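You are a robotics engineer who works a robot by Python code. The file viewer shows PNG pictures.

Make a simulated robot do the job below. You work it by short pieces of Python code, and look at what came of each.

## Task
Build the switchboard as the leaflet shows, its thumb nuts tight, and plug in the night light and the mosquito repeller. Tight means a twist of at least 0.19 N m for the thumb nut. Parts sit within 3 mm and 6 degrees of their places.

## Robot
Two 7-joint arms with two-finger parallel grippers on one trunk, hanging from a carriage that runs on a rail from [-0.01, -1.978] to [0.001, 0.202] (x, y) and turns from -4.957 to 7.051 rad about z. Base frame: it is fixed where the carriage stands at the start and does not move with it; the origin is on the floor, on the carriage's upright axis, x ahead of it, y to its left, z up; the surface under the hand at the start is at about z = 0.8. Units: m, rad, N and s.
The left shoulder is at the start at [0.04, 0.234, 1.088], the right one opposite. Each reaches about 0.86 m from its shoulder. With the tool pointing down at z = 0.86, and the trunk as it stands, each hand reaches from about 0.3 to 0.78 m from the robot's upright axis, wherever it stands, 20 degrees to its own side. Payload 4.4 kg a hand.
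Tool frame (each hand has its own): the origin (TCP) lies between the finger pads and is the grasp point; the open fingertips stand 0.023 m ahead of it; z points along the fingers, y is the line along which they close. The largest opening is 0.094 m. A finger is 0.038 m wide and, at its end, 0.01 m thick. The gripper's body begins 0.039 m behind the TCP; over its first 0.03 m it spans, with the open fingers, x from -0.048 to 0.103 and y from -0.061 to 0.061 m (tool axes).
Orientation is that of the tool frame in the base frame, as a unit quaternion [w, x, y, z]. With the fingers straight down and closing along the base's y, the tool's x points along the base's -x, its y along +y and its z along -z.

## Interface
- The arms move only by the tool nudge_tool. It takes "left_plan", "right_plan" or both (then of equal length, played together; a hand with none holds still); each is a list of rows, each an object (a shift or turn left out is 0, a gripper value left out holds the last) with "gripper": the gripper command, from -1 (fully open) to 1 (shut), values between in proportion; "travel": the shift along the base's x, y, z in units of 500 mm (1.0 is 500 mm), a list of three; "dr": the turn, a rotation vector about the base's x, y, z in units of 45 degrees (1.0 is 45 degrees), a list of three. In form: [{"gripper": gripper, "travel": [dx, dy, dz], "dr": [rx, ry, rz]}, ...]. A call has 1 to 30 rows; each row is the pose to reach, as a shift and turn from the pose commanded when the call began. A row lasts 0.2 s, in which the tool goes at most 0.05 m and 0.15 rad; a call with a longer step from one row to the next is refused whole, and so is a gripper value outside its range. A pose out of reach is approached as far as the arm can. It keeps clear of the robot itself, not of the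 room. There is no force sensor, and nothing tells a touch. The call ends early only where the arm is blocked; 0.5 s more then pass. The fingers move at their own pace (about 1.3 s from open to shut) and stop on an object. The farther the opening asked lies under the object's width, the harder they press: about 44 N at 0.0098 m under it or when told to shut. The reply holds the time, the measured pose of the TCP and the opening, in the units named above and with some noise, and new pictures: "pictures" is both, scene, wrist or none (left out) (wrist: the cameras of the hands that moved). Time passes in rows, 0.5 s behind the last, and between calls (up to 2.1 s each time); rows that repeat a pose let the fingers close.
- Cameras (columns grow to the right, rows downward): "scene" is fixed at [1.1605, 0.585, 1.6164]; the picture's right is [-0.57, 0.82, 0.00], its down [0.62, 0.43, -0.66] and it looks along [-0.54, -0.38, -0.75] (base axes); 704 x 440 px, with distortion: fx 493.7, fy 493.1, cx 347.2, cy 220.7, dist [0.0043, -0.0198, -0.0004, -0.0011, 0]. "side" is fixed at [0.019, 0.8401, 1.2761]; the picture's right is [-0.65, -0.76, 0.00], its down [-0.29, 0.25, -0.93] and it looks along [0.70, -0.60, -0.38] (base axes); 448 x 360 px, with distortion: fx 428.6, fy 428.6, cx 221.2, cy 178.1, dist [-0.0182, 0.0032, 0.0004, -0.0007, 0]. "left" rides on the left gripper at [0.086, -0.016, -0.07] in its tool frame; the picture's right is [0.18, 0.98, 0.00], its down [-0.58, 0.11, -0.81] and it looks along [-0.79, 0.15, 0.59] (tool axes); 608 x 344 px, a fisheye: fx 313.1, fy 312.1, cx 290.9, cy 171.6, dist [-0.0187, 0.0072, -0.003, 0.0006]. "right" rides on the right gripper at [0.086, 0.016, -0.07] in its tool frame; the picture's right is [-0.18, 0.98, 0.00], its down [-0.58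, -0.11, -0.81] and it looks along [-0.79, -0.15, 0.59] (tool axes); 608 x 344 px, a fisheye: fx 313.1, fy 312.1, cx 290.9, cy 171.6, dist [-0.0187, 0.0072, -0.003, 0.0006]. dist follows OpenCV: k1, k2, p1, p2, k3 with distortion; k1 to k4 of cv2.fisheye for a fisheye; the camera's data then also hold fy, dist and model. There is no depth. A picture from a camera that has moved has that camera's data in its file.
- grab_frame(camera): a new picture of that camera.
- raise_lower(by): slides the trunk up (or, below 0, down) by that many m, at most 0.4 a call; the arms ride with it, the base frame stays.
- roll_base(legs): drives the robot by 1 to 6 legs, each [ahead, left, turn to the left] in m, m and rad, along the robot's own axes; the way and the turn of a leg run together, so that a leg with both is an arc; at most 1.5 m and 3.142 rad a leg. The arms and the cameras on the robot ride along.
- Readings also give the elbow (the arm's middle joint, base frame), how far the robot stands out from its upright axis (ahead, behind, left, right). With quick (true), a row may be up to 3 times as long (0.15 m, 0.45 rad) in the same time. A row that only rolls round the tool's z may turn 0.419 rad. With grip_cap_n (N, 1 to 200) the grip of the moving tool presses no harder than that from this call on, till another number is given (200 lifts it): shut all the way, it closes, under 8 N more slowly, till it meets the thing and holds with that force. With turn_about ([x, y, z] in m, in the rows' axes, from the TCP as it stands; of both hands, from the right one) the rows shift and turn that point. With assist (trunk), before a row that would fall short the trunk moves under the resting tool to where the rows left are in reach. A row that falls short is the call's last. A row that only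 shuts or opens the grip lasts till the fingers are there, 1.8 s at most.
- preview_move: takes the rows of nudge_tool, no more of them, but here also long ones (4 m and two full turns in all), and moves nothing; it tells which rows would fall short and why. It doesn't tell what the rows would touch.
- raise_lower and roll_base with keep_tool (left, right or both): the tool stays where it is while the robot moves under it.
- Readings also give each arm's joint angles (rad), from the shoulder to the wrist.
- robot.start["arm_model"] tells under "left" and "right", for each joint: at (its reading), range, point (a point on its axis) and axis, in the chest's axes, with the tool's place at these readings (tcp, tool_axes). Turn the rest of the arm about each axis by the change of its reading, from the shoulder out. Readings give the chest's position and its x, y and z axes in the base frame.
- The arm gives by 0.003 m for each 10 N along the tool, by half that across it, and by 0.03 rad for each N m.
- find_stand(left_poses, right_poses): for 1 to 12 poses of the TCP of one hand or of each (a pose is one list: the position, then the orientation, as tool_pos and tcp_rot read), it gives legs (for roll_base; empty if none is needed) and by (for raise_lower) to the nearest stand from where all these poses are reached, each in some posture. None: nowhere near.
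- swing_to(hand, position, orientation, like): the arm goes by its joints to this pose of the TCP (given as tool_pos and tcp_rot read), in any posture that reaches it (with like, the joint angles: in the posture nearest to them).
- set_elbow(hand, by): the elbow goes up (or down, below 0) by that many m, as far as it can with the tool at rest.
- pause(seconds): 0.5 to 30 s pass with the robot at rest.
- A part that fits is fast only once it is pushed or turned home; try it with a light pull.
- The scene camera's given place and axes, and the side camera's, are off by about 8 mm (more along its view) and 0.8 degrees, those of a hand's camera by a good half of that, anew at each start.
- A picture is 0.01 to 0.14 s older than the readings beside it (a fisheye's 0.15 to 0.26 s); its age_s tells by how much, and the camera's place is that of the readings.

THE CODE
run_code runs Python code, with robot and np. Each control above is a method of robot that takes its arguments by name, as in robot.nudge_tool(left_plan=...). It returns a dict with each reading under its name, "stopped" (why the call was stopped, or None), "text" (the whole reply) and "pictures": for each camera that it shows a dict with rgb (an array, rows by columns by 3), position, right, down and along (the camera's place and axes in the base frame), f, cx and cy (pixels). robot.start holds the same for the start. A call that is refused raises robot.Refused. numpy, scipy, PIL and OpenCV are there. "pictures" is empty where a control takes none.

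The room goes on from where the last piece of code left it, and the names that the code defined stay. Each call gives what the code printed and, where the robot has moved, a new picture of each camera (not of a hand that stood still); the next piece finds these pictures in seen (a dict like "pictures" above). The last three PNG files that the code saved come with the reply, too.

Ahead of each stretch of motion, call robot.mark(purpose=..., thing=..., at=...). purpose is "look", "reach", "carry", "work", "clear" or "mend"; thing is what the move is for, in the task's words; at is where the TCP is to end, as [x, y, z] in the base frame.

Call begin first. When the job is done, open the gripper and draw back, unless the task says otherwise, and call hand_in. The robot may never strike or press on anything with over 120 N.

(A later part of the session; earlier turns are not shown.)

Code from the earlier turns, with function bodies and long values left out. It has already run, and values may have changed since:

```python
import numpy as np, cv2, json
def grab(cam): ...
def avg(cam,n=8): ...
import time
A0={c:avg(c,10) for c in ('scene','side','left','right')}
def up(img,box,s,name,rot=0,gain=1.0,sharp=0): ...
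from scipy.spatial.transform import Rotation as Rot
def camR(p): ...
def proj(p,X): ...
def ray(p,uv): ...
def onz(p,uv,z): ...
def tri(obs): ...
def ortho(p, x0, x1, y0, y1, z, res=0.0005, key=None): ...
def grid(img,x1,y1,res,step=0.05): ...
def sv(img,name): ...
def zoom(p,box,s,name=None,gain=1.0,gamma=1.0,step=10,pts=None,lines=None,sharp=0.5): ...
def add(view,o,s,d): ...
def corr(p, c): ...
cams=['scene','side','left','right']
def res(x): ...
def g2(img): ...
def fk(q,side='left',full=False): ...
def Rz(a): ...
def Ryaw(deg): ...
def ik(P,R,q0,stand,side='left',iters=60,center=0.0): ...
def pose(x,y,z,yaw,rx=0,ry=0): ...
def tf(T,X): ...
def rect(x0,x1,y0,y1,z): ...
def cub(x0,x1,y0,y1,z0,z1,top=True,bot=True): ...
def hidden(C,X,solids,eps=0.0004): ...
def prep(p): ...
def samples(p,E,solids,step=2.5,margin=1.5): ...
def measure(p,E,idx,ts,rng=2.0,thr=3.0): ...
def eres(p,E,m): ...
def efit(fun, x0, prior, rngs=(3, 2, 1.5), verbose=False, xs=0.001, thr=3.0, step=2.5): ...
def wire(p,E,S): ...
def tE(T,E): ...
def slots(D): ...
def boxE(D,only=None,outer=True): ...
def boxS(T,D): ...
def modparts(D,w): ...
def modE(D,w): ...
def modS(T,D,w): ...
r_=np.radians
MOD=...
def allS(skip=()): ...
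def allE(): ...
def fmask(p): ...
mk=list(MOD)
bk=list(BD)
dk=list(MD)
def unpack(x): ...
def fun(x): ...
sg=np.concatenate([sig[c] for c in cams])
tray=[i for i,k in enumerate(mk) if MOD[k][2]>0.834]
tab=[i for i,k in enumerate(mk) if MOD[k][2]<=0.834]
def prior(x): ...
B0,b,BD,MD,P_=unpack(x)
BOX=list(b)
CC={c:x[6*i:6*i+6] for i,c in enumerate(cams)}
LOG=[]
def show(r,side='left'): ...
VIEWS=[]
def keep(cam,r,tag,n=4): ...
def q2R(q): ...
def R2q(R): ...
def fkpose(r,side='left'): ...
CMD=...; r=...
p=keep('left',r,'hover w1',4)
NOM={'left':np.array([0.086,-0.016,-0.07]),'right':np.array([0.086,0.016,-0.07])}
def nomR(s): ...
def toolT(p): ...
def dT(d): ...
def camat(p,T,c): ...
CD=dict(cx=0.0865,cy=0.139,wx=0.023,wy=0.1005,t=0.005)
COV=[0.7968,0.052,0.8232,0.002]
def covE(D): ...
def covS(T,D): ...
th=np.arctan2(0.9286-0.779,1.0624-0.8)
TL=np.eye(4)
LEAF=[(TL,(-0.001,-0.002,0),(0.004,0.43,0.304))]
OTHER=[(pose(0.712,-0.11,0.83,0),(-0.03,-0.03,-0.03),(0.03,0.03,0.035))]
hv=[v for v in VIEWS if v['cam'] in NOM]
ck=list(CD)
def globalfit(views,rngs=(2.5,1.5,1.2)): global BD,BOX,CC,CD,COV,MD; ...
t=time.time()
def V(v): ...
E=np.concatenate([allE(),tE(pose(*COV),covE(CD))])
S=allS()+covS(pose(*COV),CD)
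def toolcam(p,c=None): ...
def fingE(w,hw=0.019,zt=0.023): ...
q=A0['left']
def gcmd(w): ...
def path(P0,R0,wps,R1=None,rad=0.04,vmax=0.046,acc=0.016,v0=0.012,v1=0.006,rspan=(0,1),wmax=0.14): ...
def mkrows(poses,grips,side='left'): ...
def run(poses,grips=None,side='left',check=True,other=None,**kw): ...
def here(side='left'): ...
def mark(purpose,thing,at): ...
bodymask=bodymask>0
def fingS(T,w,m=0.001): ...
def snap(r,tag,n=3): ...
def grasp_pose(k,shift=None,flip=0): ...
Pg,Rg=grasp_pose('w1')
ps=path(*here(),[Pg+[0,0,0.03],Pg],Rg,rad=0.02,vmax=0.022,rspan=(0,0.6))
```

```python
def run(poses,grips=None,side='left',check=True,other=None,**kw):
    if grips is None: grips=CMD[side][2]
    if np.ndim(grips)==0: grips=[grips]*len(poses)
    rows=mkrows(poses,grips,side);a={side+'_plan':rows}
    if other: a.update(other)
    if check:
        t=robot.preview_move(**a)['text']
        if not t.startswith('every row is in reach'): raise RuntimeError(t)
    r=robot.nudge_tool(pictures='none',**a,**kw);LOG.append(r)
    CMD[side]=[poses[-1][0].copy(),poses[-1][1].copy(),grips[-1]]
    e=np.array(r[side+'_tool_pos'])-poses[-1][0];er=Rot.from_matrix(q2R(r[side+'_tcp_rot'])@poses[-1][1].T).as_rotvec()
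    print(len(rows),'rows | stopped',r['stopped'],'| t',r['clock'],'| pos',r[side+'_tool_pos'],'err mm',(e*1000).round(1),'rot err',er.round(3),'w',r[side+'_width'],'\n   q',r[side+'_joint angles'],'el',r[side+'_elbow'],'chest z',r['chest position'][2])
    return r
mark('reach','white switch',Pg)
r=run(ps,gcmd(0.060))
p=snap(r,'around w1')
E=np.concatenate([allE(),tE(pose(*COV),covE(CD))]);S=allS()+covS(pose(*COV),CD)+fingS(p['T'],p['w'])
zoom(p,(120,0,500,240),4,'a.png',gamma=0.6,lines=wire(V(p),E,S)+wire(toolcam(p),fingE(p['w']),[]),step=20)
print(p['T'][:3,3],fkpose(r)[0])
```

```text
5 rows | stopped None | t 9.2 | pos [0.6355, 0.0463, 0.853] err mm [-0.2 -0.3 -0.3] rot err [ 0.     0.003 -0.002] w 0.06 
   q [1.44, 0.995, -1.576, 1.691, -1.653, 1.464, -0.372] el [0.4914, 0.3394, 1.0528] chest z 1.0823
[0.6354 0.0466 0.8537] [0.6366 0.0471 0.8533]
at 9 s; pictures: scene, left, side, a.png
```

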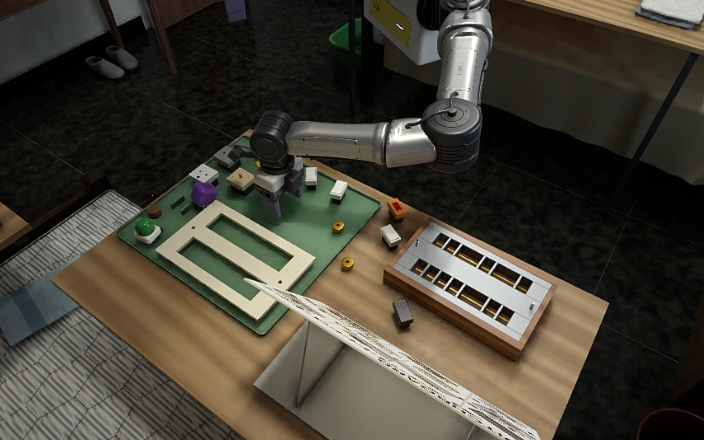

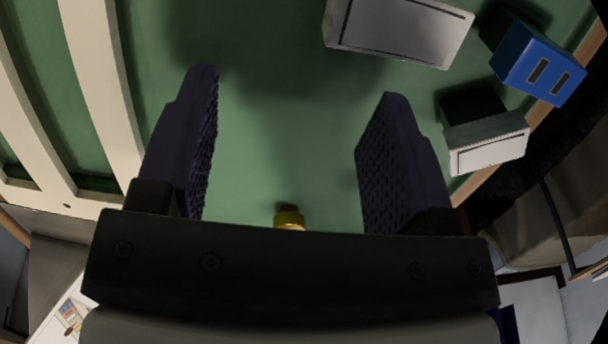

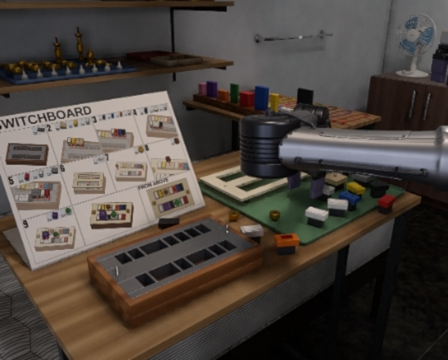

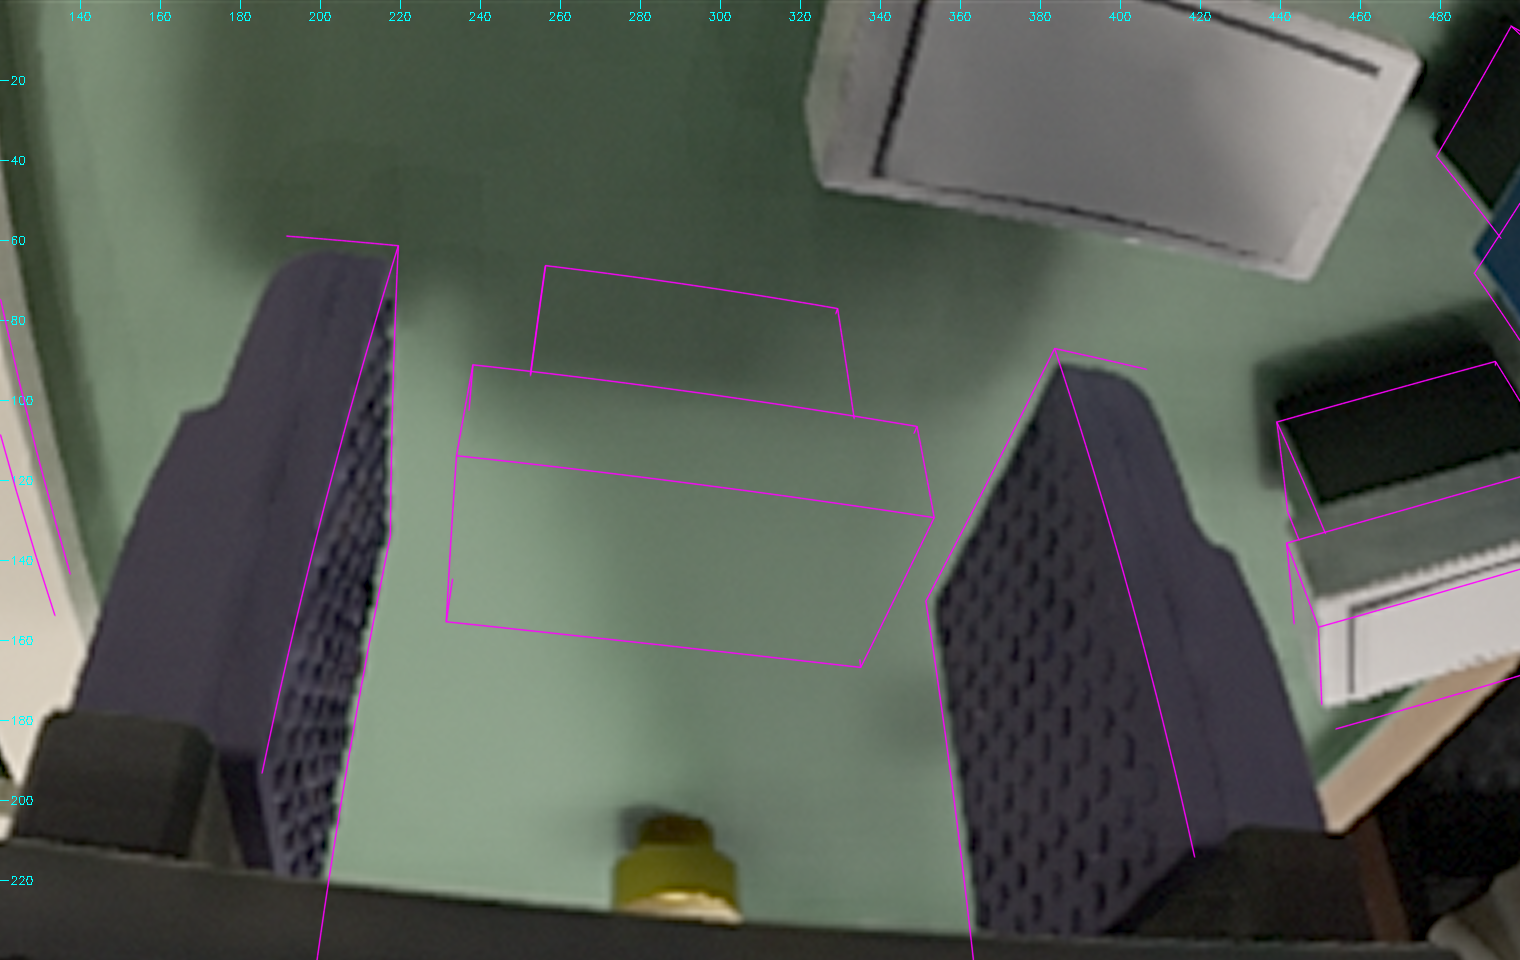

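```python
N={c:avg(c,4) for c in('scene','side','right')}
for c in N: N[c]['cam']=c
S=allS()
zoom(N['scene'],(180,125,420,260),7,'a.png',gamma=0.6,lines=wire(corr(N['scene'],CC['scene']),allE(),S))
zoom(N['side'],(220,150,410,265),8,'b.png',gamma=0.6,lines=wire(corr(N['side'],CC['side']),allE(),S))
zoom(p,(300,0,608,200),5.3,'c.png',gamma=0.6,lines=wire(V(p),allE(),S),step=20)
print(r['text'])
```

```text
clock: 9.2
left_tool_pos: [0.6355, 0.0463, 0.853]
left_tcp_rot: [-0.001, -0.706, 0.708, 0.001]
left_width: 0.06
left_joint angles: [1.44, 0.995, -1.576, 1.691, -1.653, 1.464, -0.372]
left_elbow: [0.4914, 0.3394, 1.0528]
right_tool_pos: [0.4362, -0.2336, 1.1243]
right_tcp_rot: [0.0, 0.248, 0.969, 0.001]
right_width: 0.0939
right_joint angles: [1.829, 0.229, -1.337, 1.508, -1.326, 1.871, -1.796]
right_elbow: [0.211, -0.4444, 1.1836]
left joints allow a turn about the tool's z of: [2.618, -3.316]
trunk travel left (down, up): [-0.219, 0.551]
robot x, y, heading: [-0.0027, 0.0029, -0.501]
stands out: [0.618, 0.094, 0.602, 0.361]
chest position: [0.0007, 0.0003, 1.0823]
chest axes: [[0.8772, -0.4801, -0.0001], [0.4801, 0.8772, 0.0], [0.0001, 0.0, 1.0]]
at 9 s; pictures: a.png, b.png, c.png
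```

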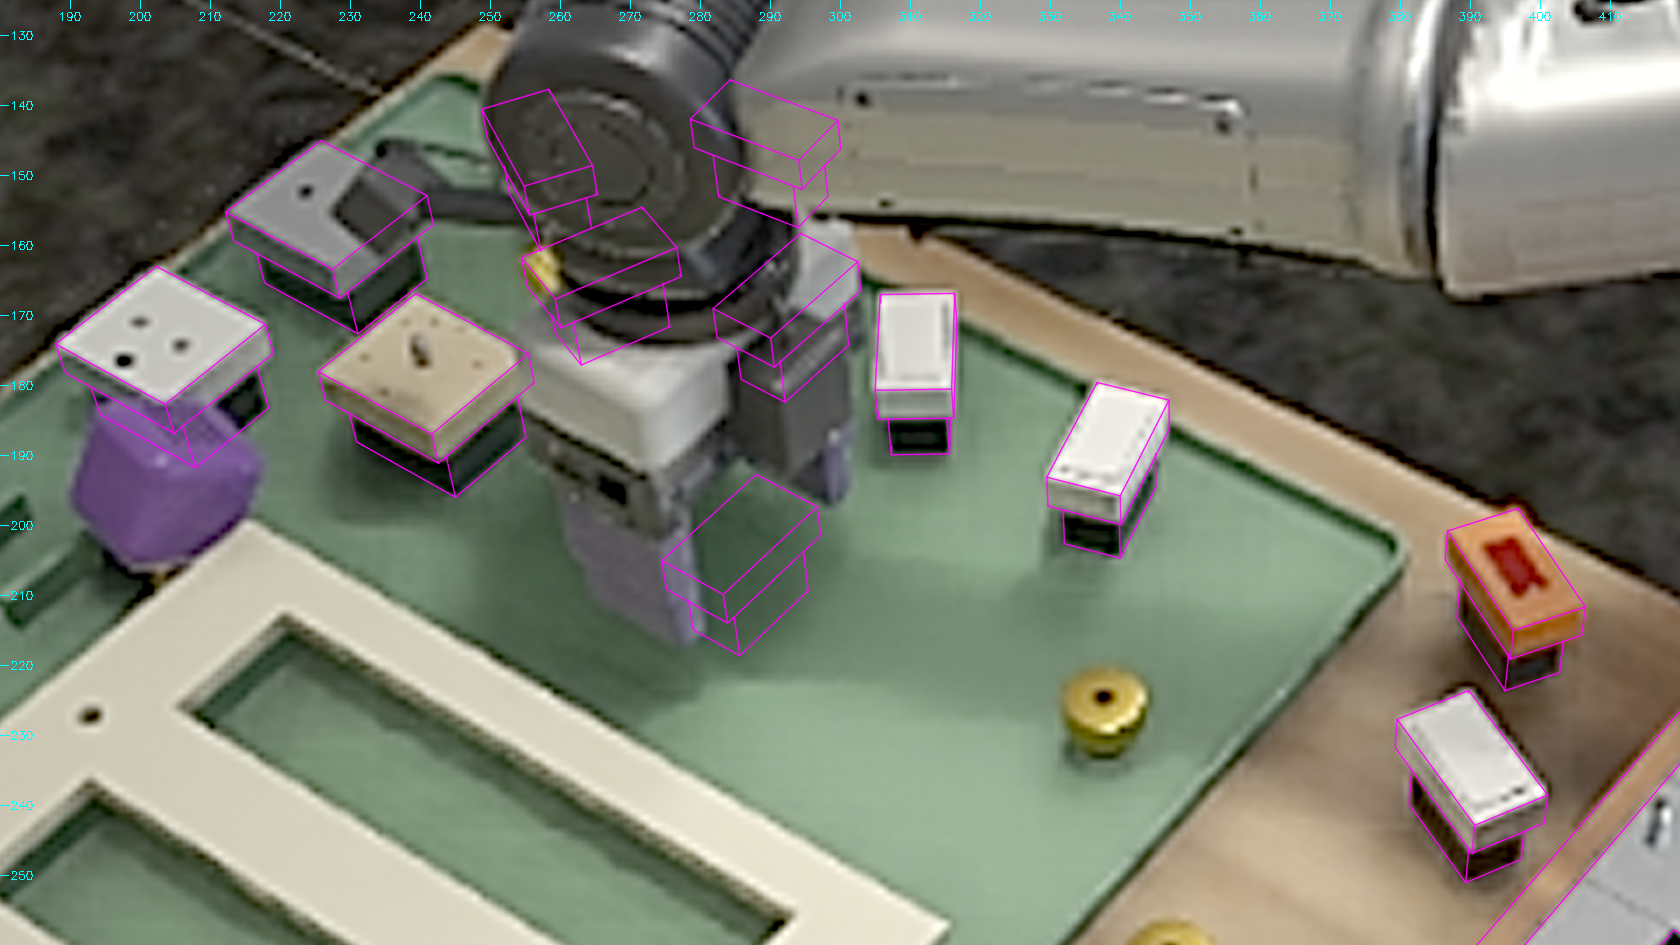

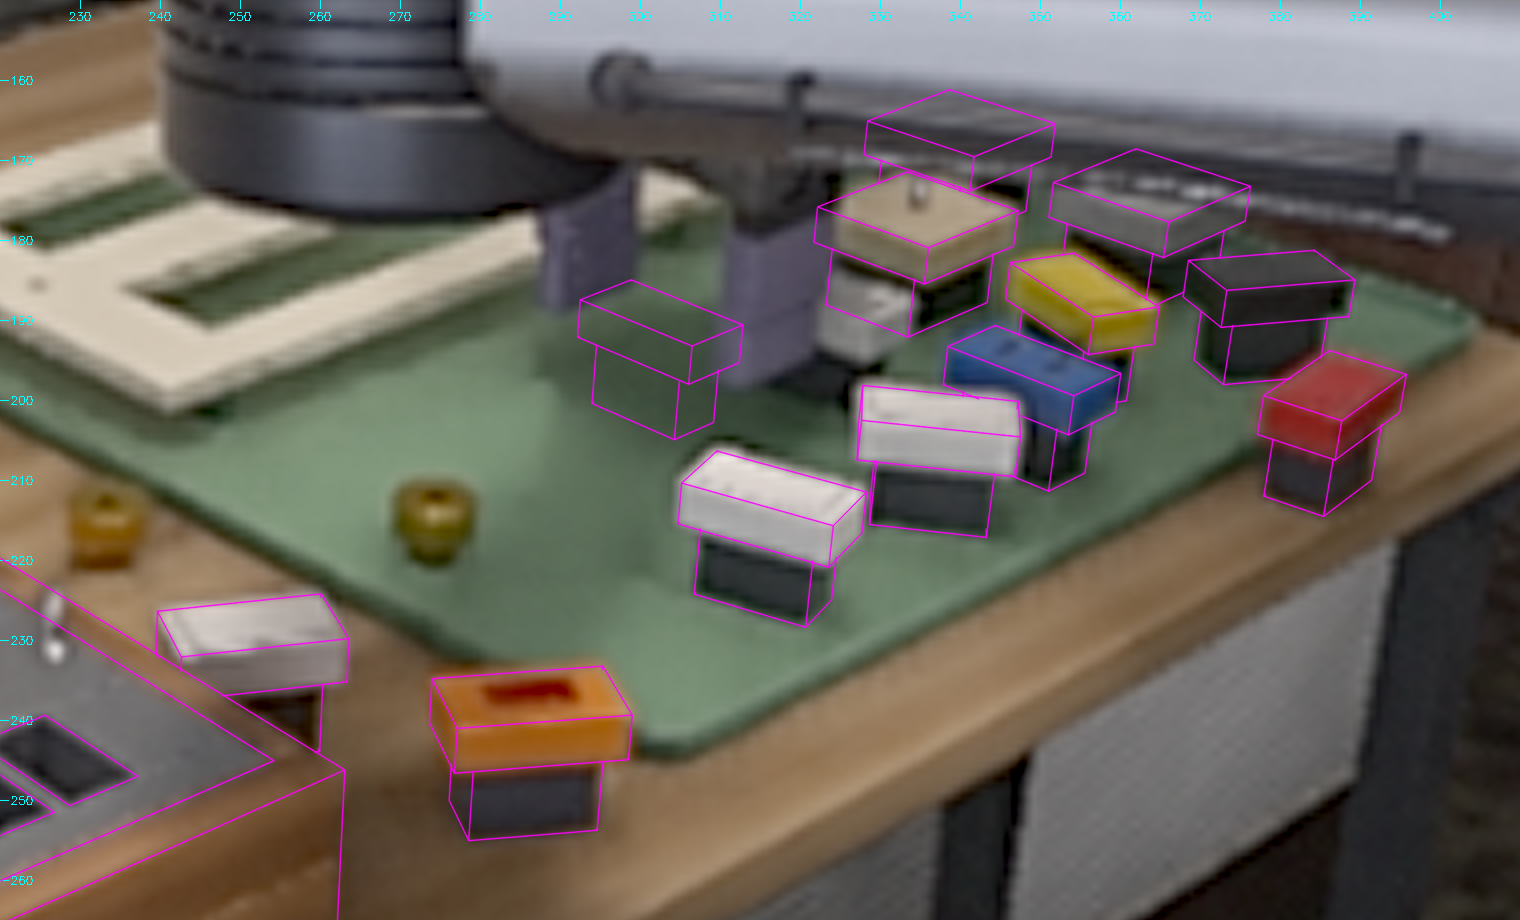

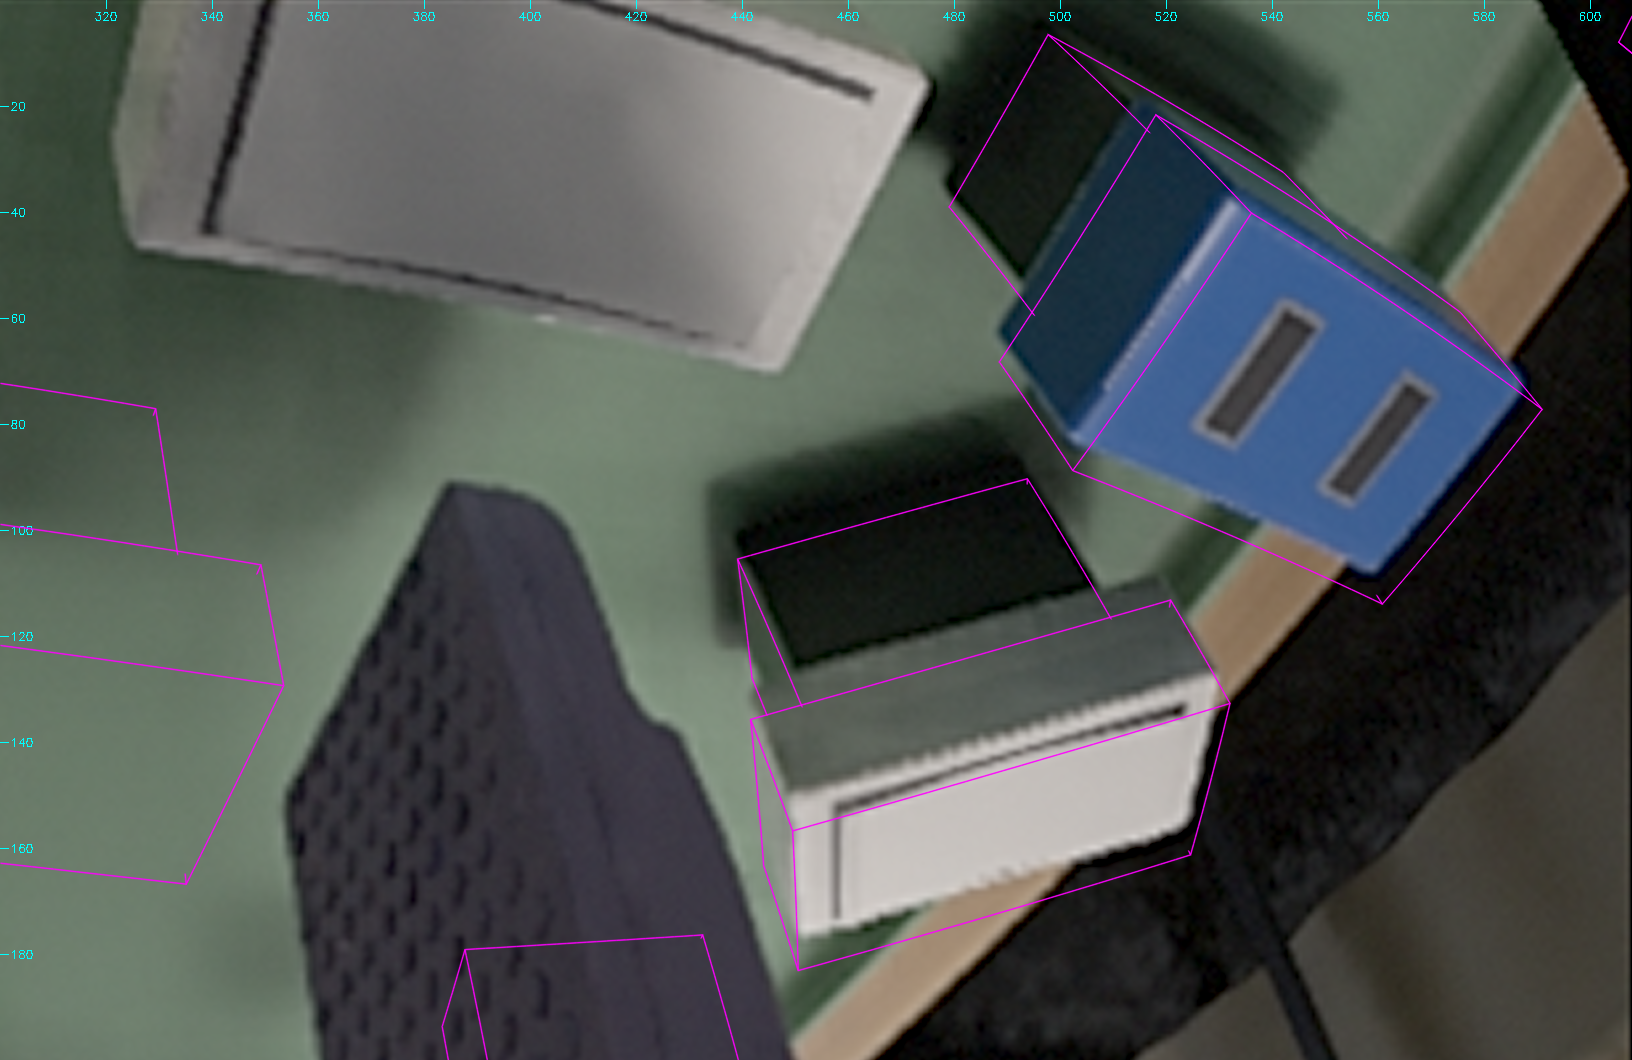

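```python
r2=robot.grab_frame(camera='left');p2=r2['pictures']['left'];print(r2['text'],r2['taken'],p2['age_s'],p2['position'],p['position'],p['age_s'])
print(np.abs(p2['rgb'].astype(float)-p['rgbf']).mean())
g1=cv2.cvtColor(p['rgb'],cv2.COLOR_RGB2GRAY)[0:200,440:600].astype(np.float32);g2_=cv2.cvtColor(p2['rgb'],cv2.COLOR_RGB2GRAY)[0:200,440:600].astype(np.float32)
print(cv2.phaseCorrelate(g1,g2_))
# tool pose that the picture itself asks for
S=allS(('w1',))+covS(pose(*COV),CD)+fingS(p['T'],p['w'])
E=np.concatenate([tE(pose(*COV),covE(CD))]+[tE(pose(*MOD[k][:4]),modE(MD,MOD[k][4])) for k in mk if k!='w1'])
x,I=efit(lambda x:[(camat(p,p['T']@dT(x),CC['left']),E,S)],np.array([0,0,-0.003,0,0,0]),lambda x:x/np.array([.005]*3+[.01]*3),rngs=(5,3,2,1.5));print(x,I['n'],I['med'],I['sd'])
pv=camat(p,p['T']@dT(x),CC['left'])
zoom(p,(0,0,608,240),2.8,'a.png',gamma=0.6,lines=wire(pv,E,S),step=20)
print(onz(pv,[[475,15],[447,70],[331,45]],0.8398))
```

```text
taken  0.241 [ 0.6513 -0.039   0.9245] [ 0.6513 -0.039   0.9245] 0.241
3.714132941578679
((0.022414076721119613, 0.020383320401094807), 0.998159770488739)
[-0.0004 -0.0011 -0.0037 -0.0006  0.0007 -0.0019] 546 0.19389979853181397 [0.     0.     0.     0.0003 0.0005 0.0003]
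[[ 0.5906 -0.0128  0.8398]
 [ 0.5894  0.0105  0.8398]
 [ 0.6319  0.0121  0.8398]]
at 9 s; pictures: a.png
```

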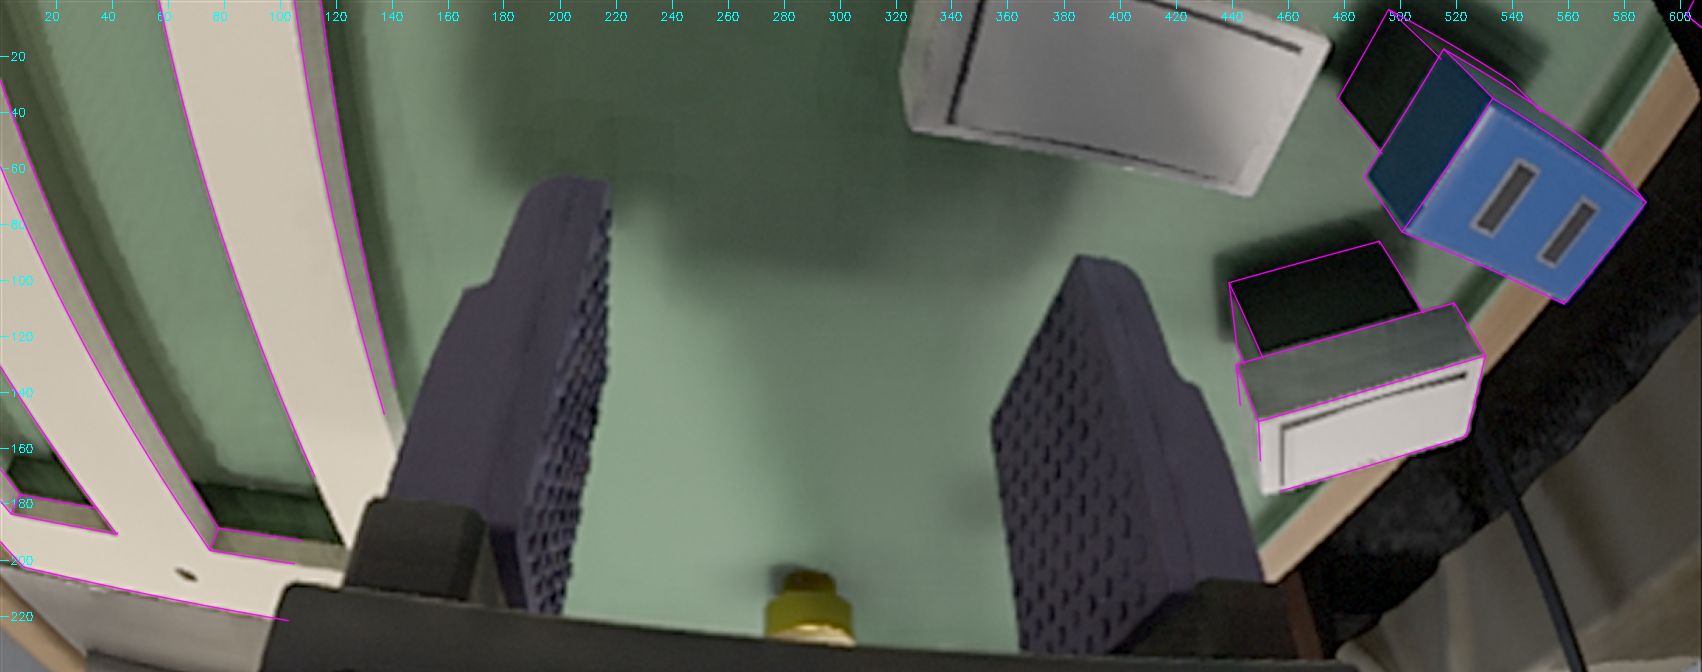

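```python
p['d']=x;p['stale']=True
m0=np.array([0.6125,0.0,0.8398,r_(2)])
sd_=corr(N['side'],CC['side']);prep(sd_)
xx,I=efit(lambda x:[(pv,tE(pose(*x),modE(MD,1)),S+modS(pose(*x),MD,1))],m0,lambda x:(x-m0)/[.004,.004,.0001,.1],rngs=(5,3,2));print(xx,np.degrees(xx[3]),I['n'],I['med'])
MOD['w1']=list(xx)+[1]
a=zoom(p,(300,0,500,100),4,gamma=0.6,lines=wire(pv,allE(),allS()),step=20)
b=zoom(sd_,(280,165,360,205),10,gamma=0.6,lines=wire(sd_,allE(),allS()))
sv(np.vstack([a,b]),'a.png')
def settle(ps,n=1):
    # ease the last step out, so that the (late) picture shows the hand at rest
    (Pa,Ra),(Pb,Rb)=(ps[-2] if len(ps)>1 else here()),ps[-1]
    return ps[:-1]+[(Pb+(Pa-Pb)*0.12,Rb)]+[(Pb,Rb)]*n
Pg,Rg=grasp_pose('w1');P0,R0=here()
ps=settle(path(P0,R0,[P0+[0,0,0.024],Pg+[0,0,0.024],Pg],Rg,rad=0.016,vmax=0.02,rspan=(0.2,0.8)))
mark('mend','white switch',Pg)
r=run(ps,gcmd(0.060))
p=snap(r,'around w1 b')
zoom(p,(120,0,608,240),3.3,'b.png',gamma=0.6,lines=wire(V(p),allE(),allS()+fingS(p['T'],p['w'])),step=20)
```

```text
[0.612  0.0001 0.8396 0.0439] 2.515859010819468 117 0.11659455177323039
7 rows | stopped None | t 11.0 | pos [0.6123, -0.0094, 0.8535] err mm [-0.1 -0.5  0.4] rot err [-0.004  0.001 -0.   ] w 0.06 
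   q [1.477, 0.883, -1.609, 1.709, -1.644, 1.468, -0.195] el [0.5088, 0.2961, 1.0506] chest z 1.0767
at 11 s; pictures: scene, left, side, a.png, b.png
```

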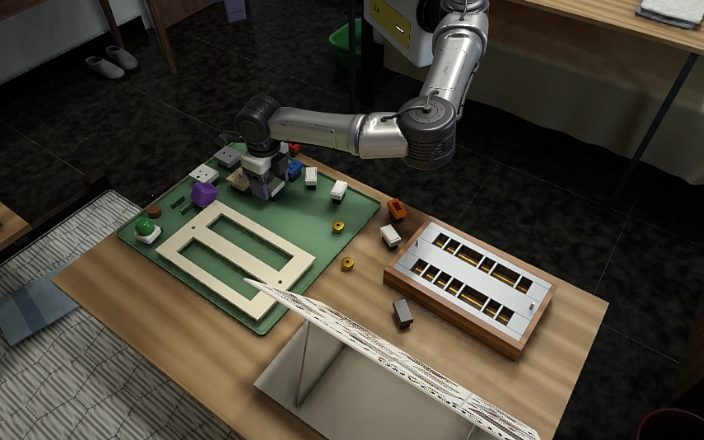

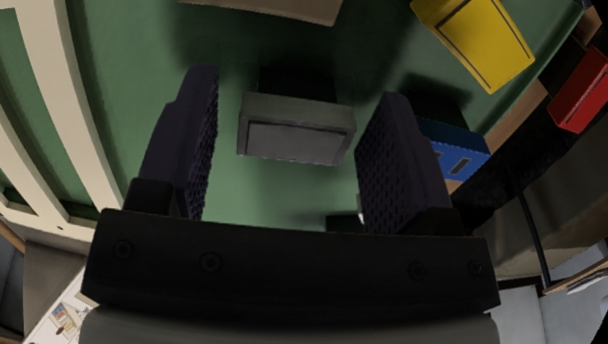

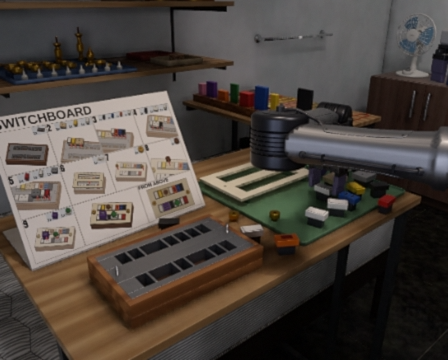

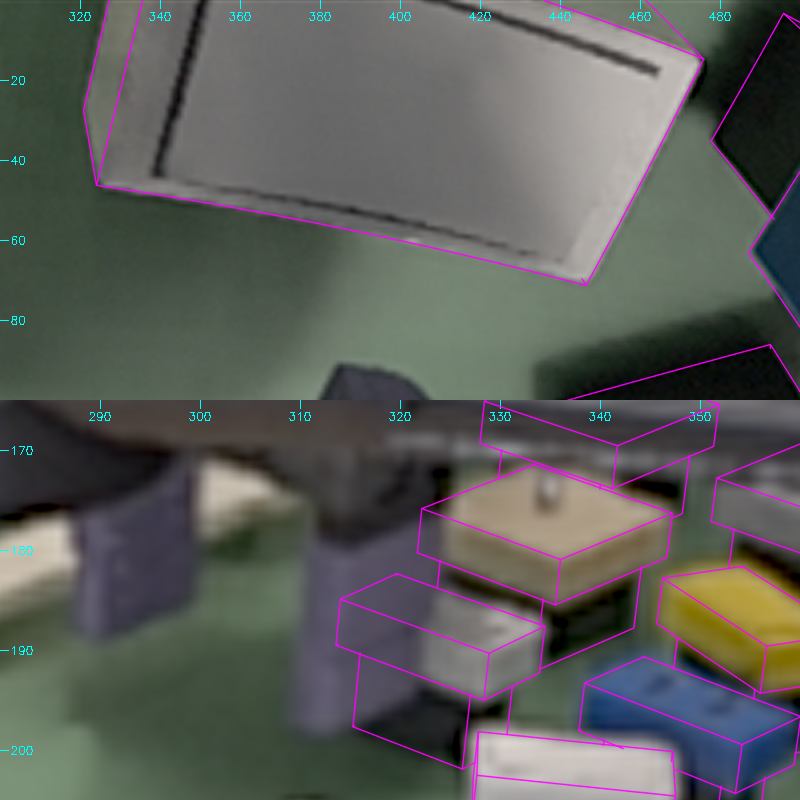

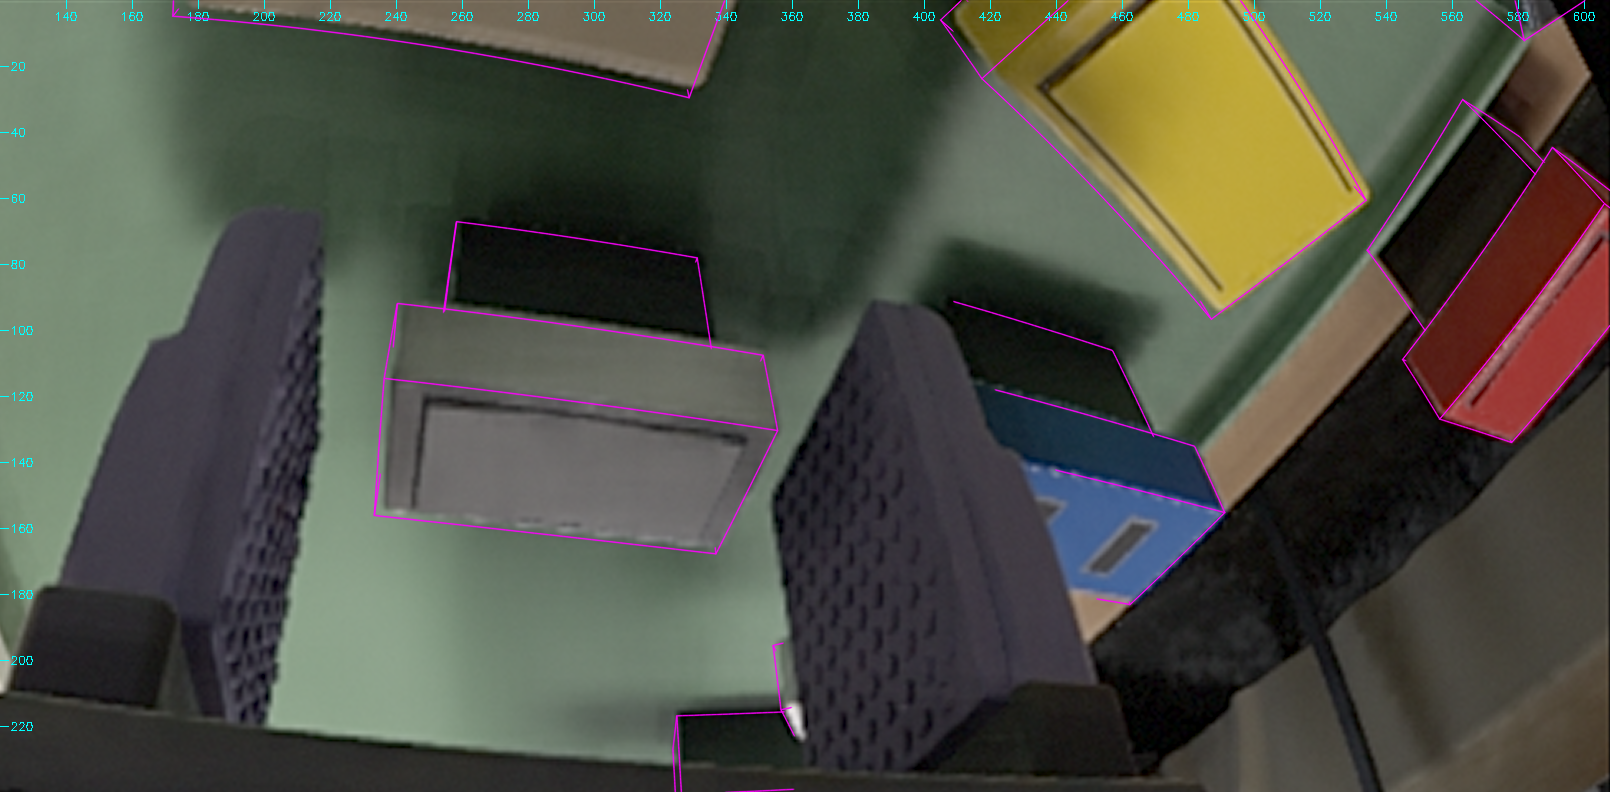

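```python
mark('reach','white switch',CMD['left'][0])
r=run([here()],1.0,check=False)
p=snap(r,'grip w1')
def heldT(h): # module pose in the tool frame; nominal: long axis along tool y, top up
    T=np.eye(4);T[:3,:3]=Rot.from_rotvec(h[3:6]).as_matrix()@(Ryaw(90).T);T[:3,3]=h[:3];return T
def fit_held(ps_,w,h0,sg_=(.002,.001,.002,.01,.03,.01),rngs=(4,2.5,1.5)):
    h0=np.array(h0,float)
    def fun(h):
        T=heldT(h);return [(toolcam(p),tE(T,modE(MD,w)),modS(T,MD,w)+fingS(np.eye(4),p['w']+0.003,0.0)) for p in ps_]
    h,I=efit(fun,h0,lambda h:(h-h0)/sg_,rngs=rngs,thr=1.5,step=2)
    print('held mm',(h[:3]*1000).round(2),'rad',h[3:].round(4),'n',I['n'],'med',round(I['med'],2),'sd',(I['sd']*1000).round(2));return h
h=fit_held([p],1,[-0.009,0,0.0135,0,0,0])
zoom(p,(190,40,410,190),7,'a.png',gamma=0.5,lines=wire(toolcam(p),tE(heldT(h),modE(MD,1)),modS(heldT(h),MD,1)))
```

```text
1 rows | stopped None | t 12.2 | pos [0.6123, -0.0093, 0.8535] err mm [-0.1 -0.4  0.4] rot err [-0.004  0.001 -0.   ] w 0.0435 
   q [1.475, 0.885, -1.609, 1.709, -1.644, 1.468, -0.195] el [0.5025, 0.2973, 1.0499] chest z 1.0767
held mm [-8.89  0.54 13.77] rad [0.0136 0.0106 0.013 ] n 289 med 0.19 sd [0.1  0.04 0.11 2.84 3.24 2.85]
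at 12 s; pictures: scene, left, side, a.png
```

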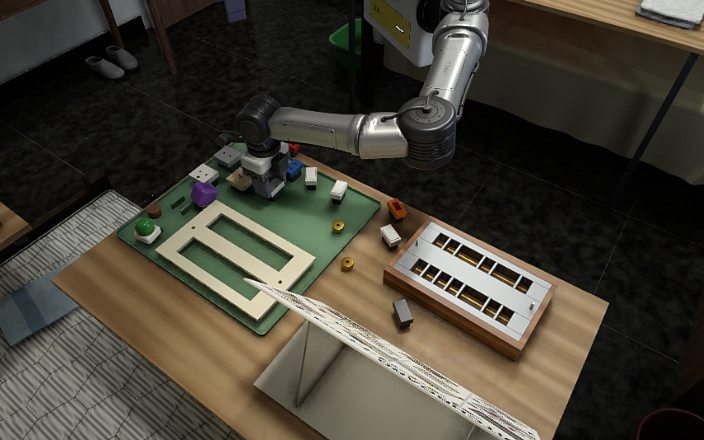

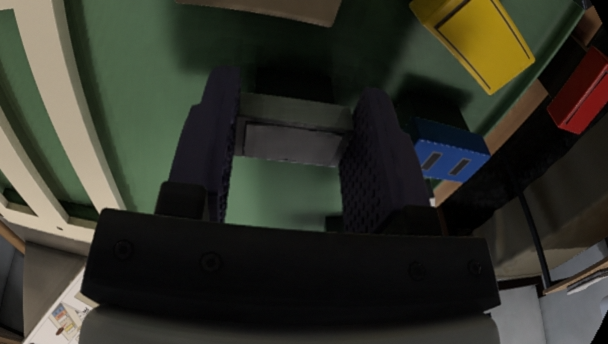

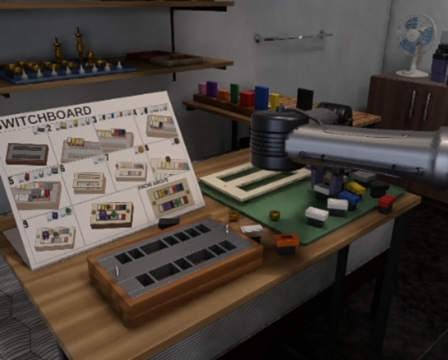

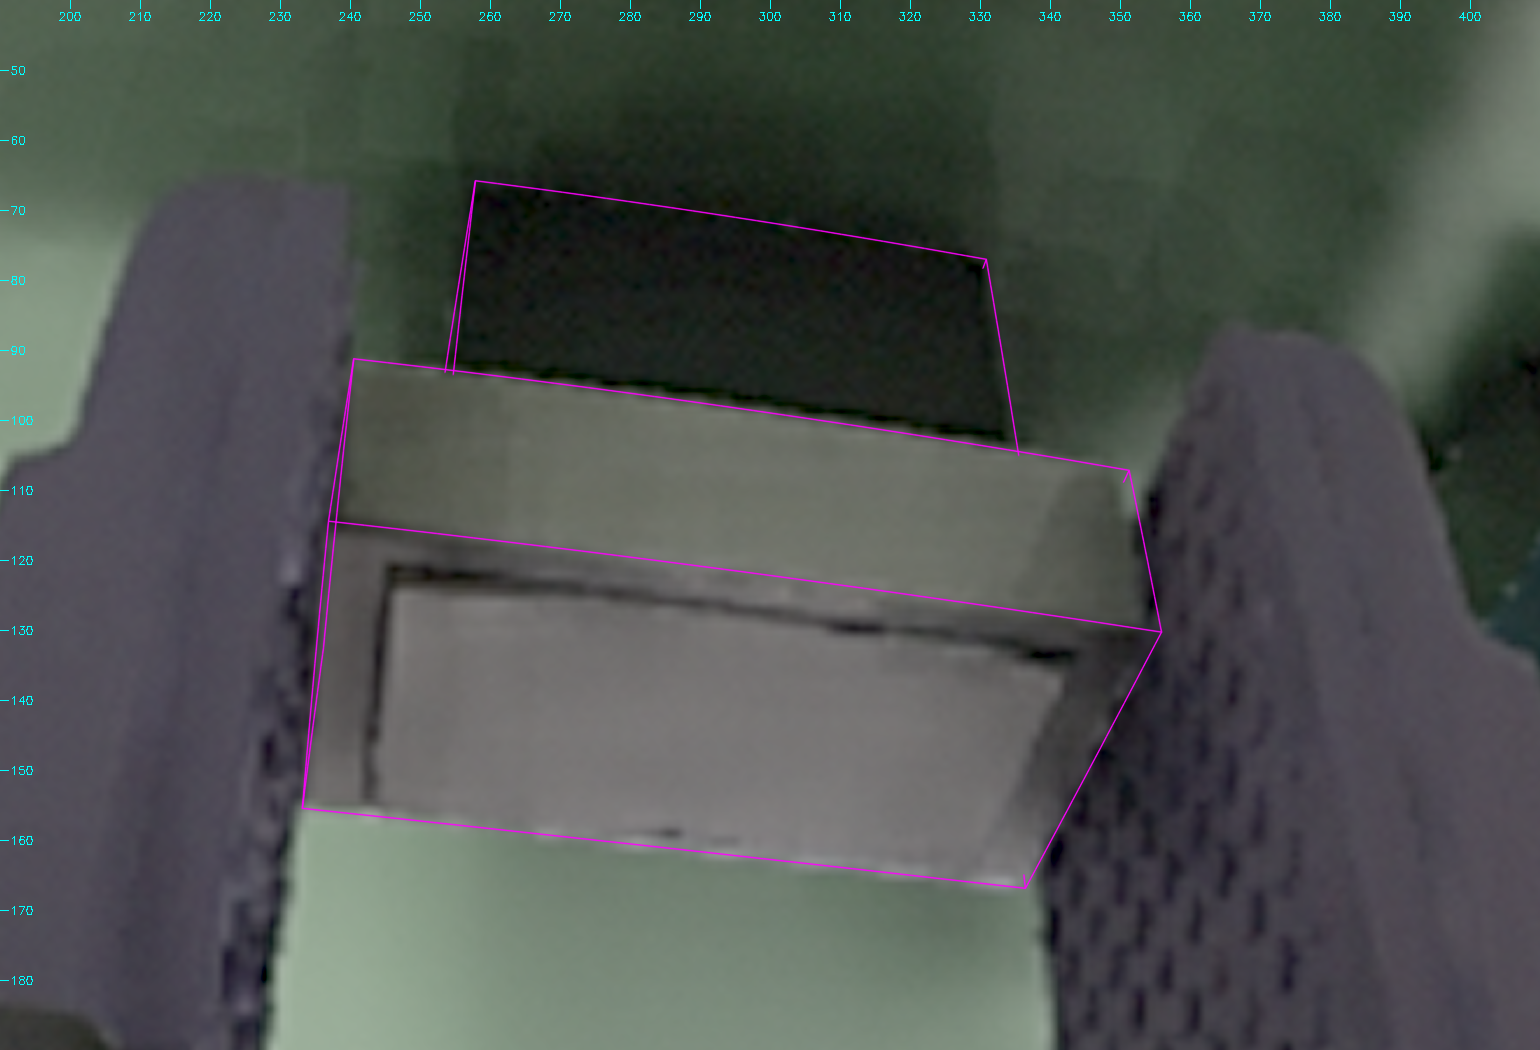

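```python
def slotT(i,box=None,dz=0.0):
    x,y,w=slots(BD)[i];return pose(*(BOX if box is None else box))@pose(x,y,MD['hh']+dz,0)
def tool_for(i,h,dz,box=None):
    T=slotT(i,box,dz)@np.linalg.inv(heldT(np.r_[h[:3],0,0,0]));return T[:3,3],T[:3,:3]
HOV=0.022+0.008
def carry(i,h,thing,ztr=0.925):
    P0,R0=here();Pt,Rt=tool_for(i,h,HOV)
    ps=settle(path(P0,R0,[[P0[0],P0[1],ztr],[Pt[0],Pt[1],ztr+0.003],Pt],Rt,rad=[(0.035,0.07),(0.06,0.018)],rspan=(0.12,0.9)))
    mark('carry',thing,Pt);return run(ps,1.0)
r=carry(0,h,'white switch')
p=snap(r,'hover slot0')
PLACED={}
def boxfit(p,held=None,w=1,rngs=(5,3,2,1.5),sg_=(.003,.003,.003,.004,.004,.01),x0=None):
    # the box's pose in the tool frame, from this picture alone
    T0=np.linalg.inv(p['T'])@pose(*BOX);tc=toolcam(p)
    Eb=np.array(boxE(BD,only=[i for i in range(13) if i not in PLACED]),float);Sb=boxS(np.eye(4),BD)
    Lm=[(pose(slots(BD)[i][0],slots(BD)[i][1],MD['hh'],0),slots(BD)[i][2]) for i in PLACED]
    Tb0=T0.copy()
    def mk_(x): 
        D=dT(x);T=D@T0;return T
    def fun(x):
        T=mk_(x);S=boxS(T,BD)+fingS(np.eye(4),p['w'])
        for Tm,ww in Lm: S+=modS(T@Tm,MD,ww)
        if held is not None: S+=[(a,np.array(b)-0.0007,np.array(c)+0.0007) for a,b,c in modS(heldT(held),MD,w)]
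        return [(tc,tE(T,Eb),S)]
    x,I=efit(fun,np.zeros(6) if x0 is None else x0,lambda x:x/sg_,rngs=rngs,step=3)
    print('box d mm',(x[:3]*1000).round(2),'rad',x[3:].round(4),'n',I['n'],'med',round(I['med'],2),'sd',(I['sd']*1000).round(2))
    return mk_(x),fun(x)[0]
h2=fit_held([p],1,h)
Tb,(tc,E,S)=boxfit(p,h2)
def rel(i,Tb,h):
    x,y,w=slots(BD)[i];M=np.linalg.inv(Tb@pose(x,y,0,0))@heldT(h)
    bot=tf(M,[0,0,-MD['hh']-MD['bh']]);print('in slot frame: top',(M[:3,3]*1000).round(2),'foot',(bot*1000).round(2),'rot',Rot.from_matrix(M[:3,:3]).as_rotvec().round(4));return M
M=rel(0,Tb,h2)
zoom(p,(60,0,520,240),3.6,'a.png',gamma=0.6,lines=wire(tc,E,S)+wire(tc,tE(heldT(h2),modE(MD,1)),modS(heldT(h2),MD,1)),step=20)
print((p['T']@Tb)[:3,3],BOX)
```

```text
18 rows | stopped None | t 16.1 | pos [0.6354, 0.5408, 0.9042] err mm [ 0.9 -1.4 -0.5] rot err [-0.001 -0.001 -0.005] w 0.0435 
   q [1.405, 1.717, -1.457, 1.264, -1.532, 1.527, -1.56] el [0.3061, 0.527, 1.075] chest z 1.0708
held mm [-9.23  0.04 14.18] rad [ 0.0015  0.0171 -0.0003] n 304 med 0.18 sd [0.07 0.04 0.08 1.93 1.95 2.25]
box d mm [-0.11 -1.52  0.45] rad [ 0.0039 -0.      0.0058] n 385 med 0.21 sd [0.07 0.05 0.08 0.77 0.7  0.49]
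in slot frame: top [-0.44 -0.08 43.54] foot [-0.44 -0.69  8.81] rot [-0.0178  0.0001  0.0028]
[0.5926 0.4654 0.8474] [np.float64(0.5912661571467009), np.float64(0.46510379429844745), np.float64(0.8480373518506805), np.float64(-0.03508404663353998)]
at 16 s; pictures: scene, left, side, a.png
```

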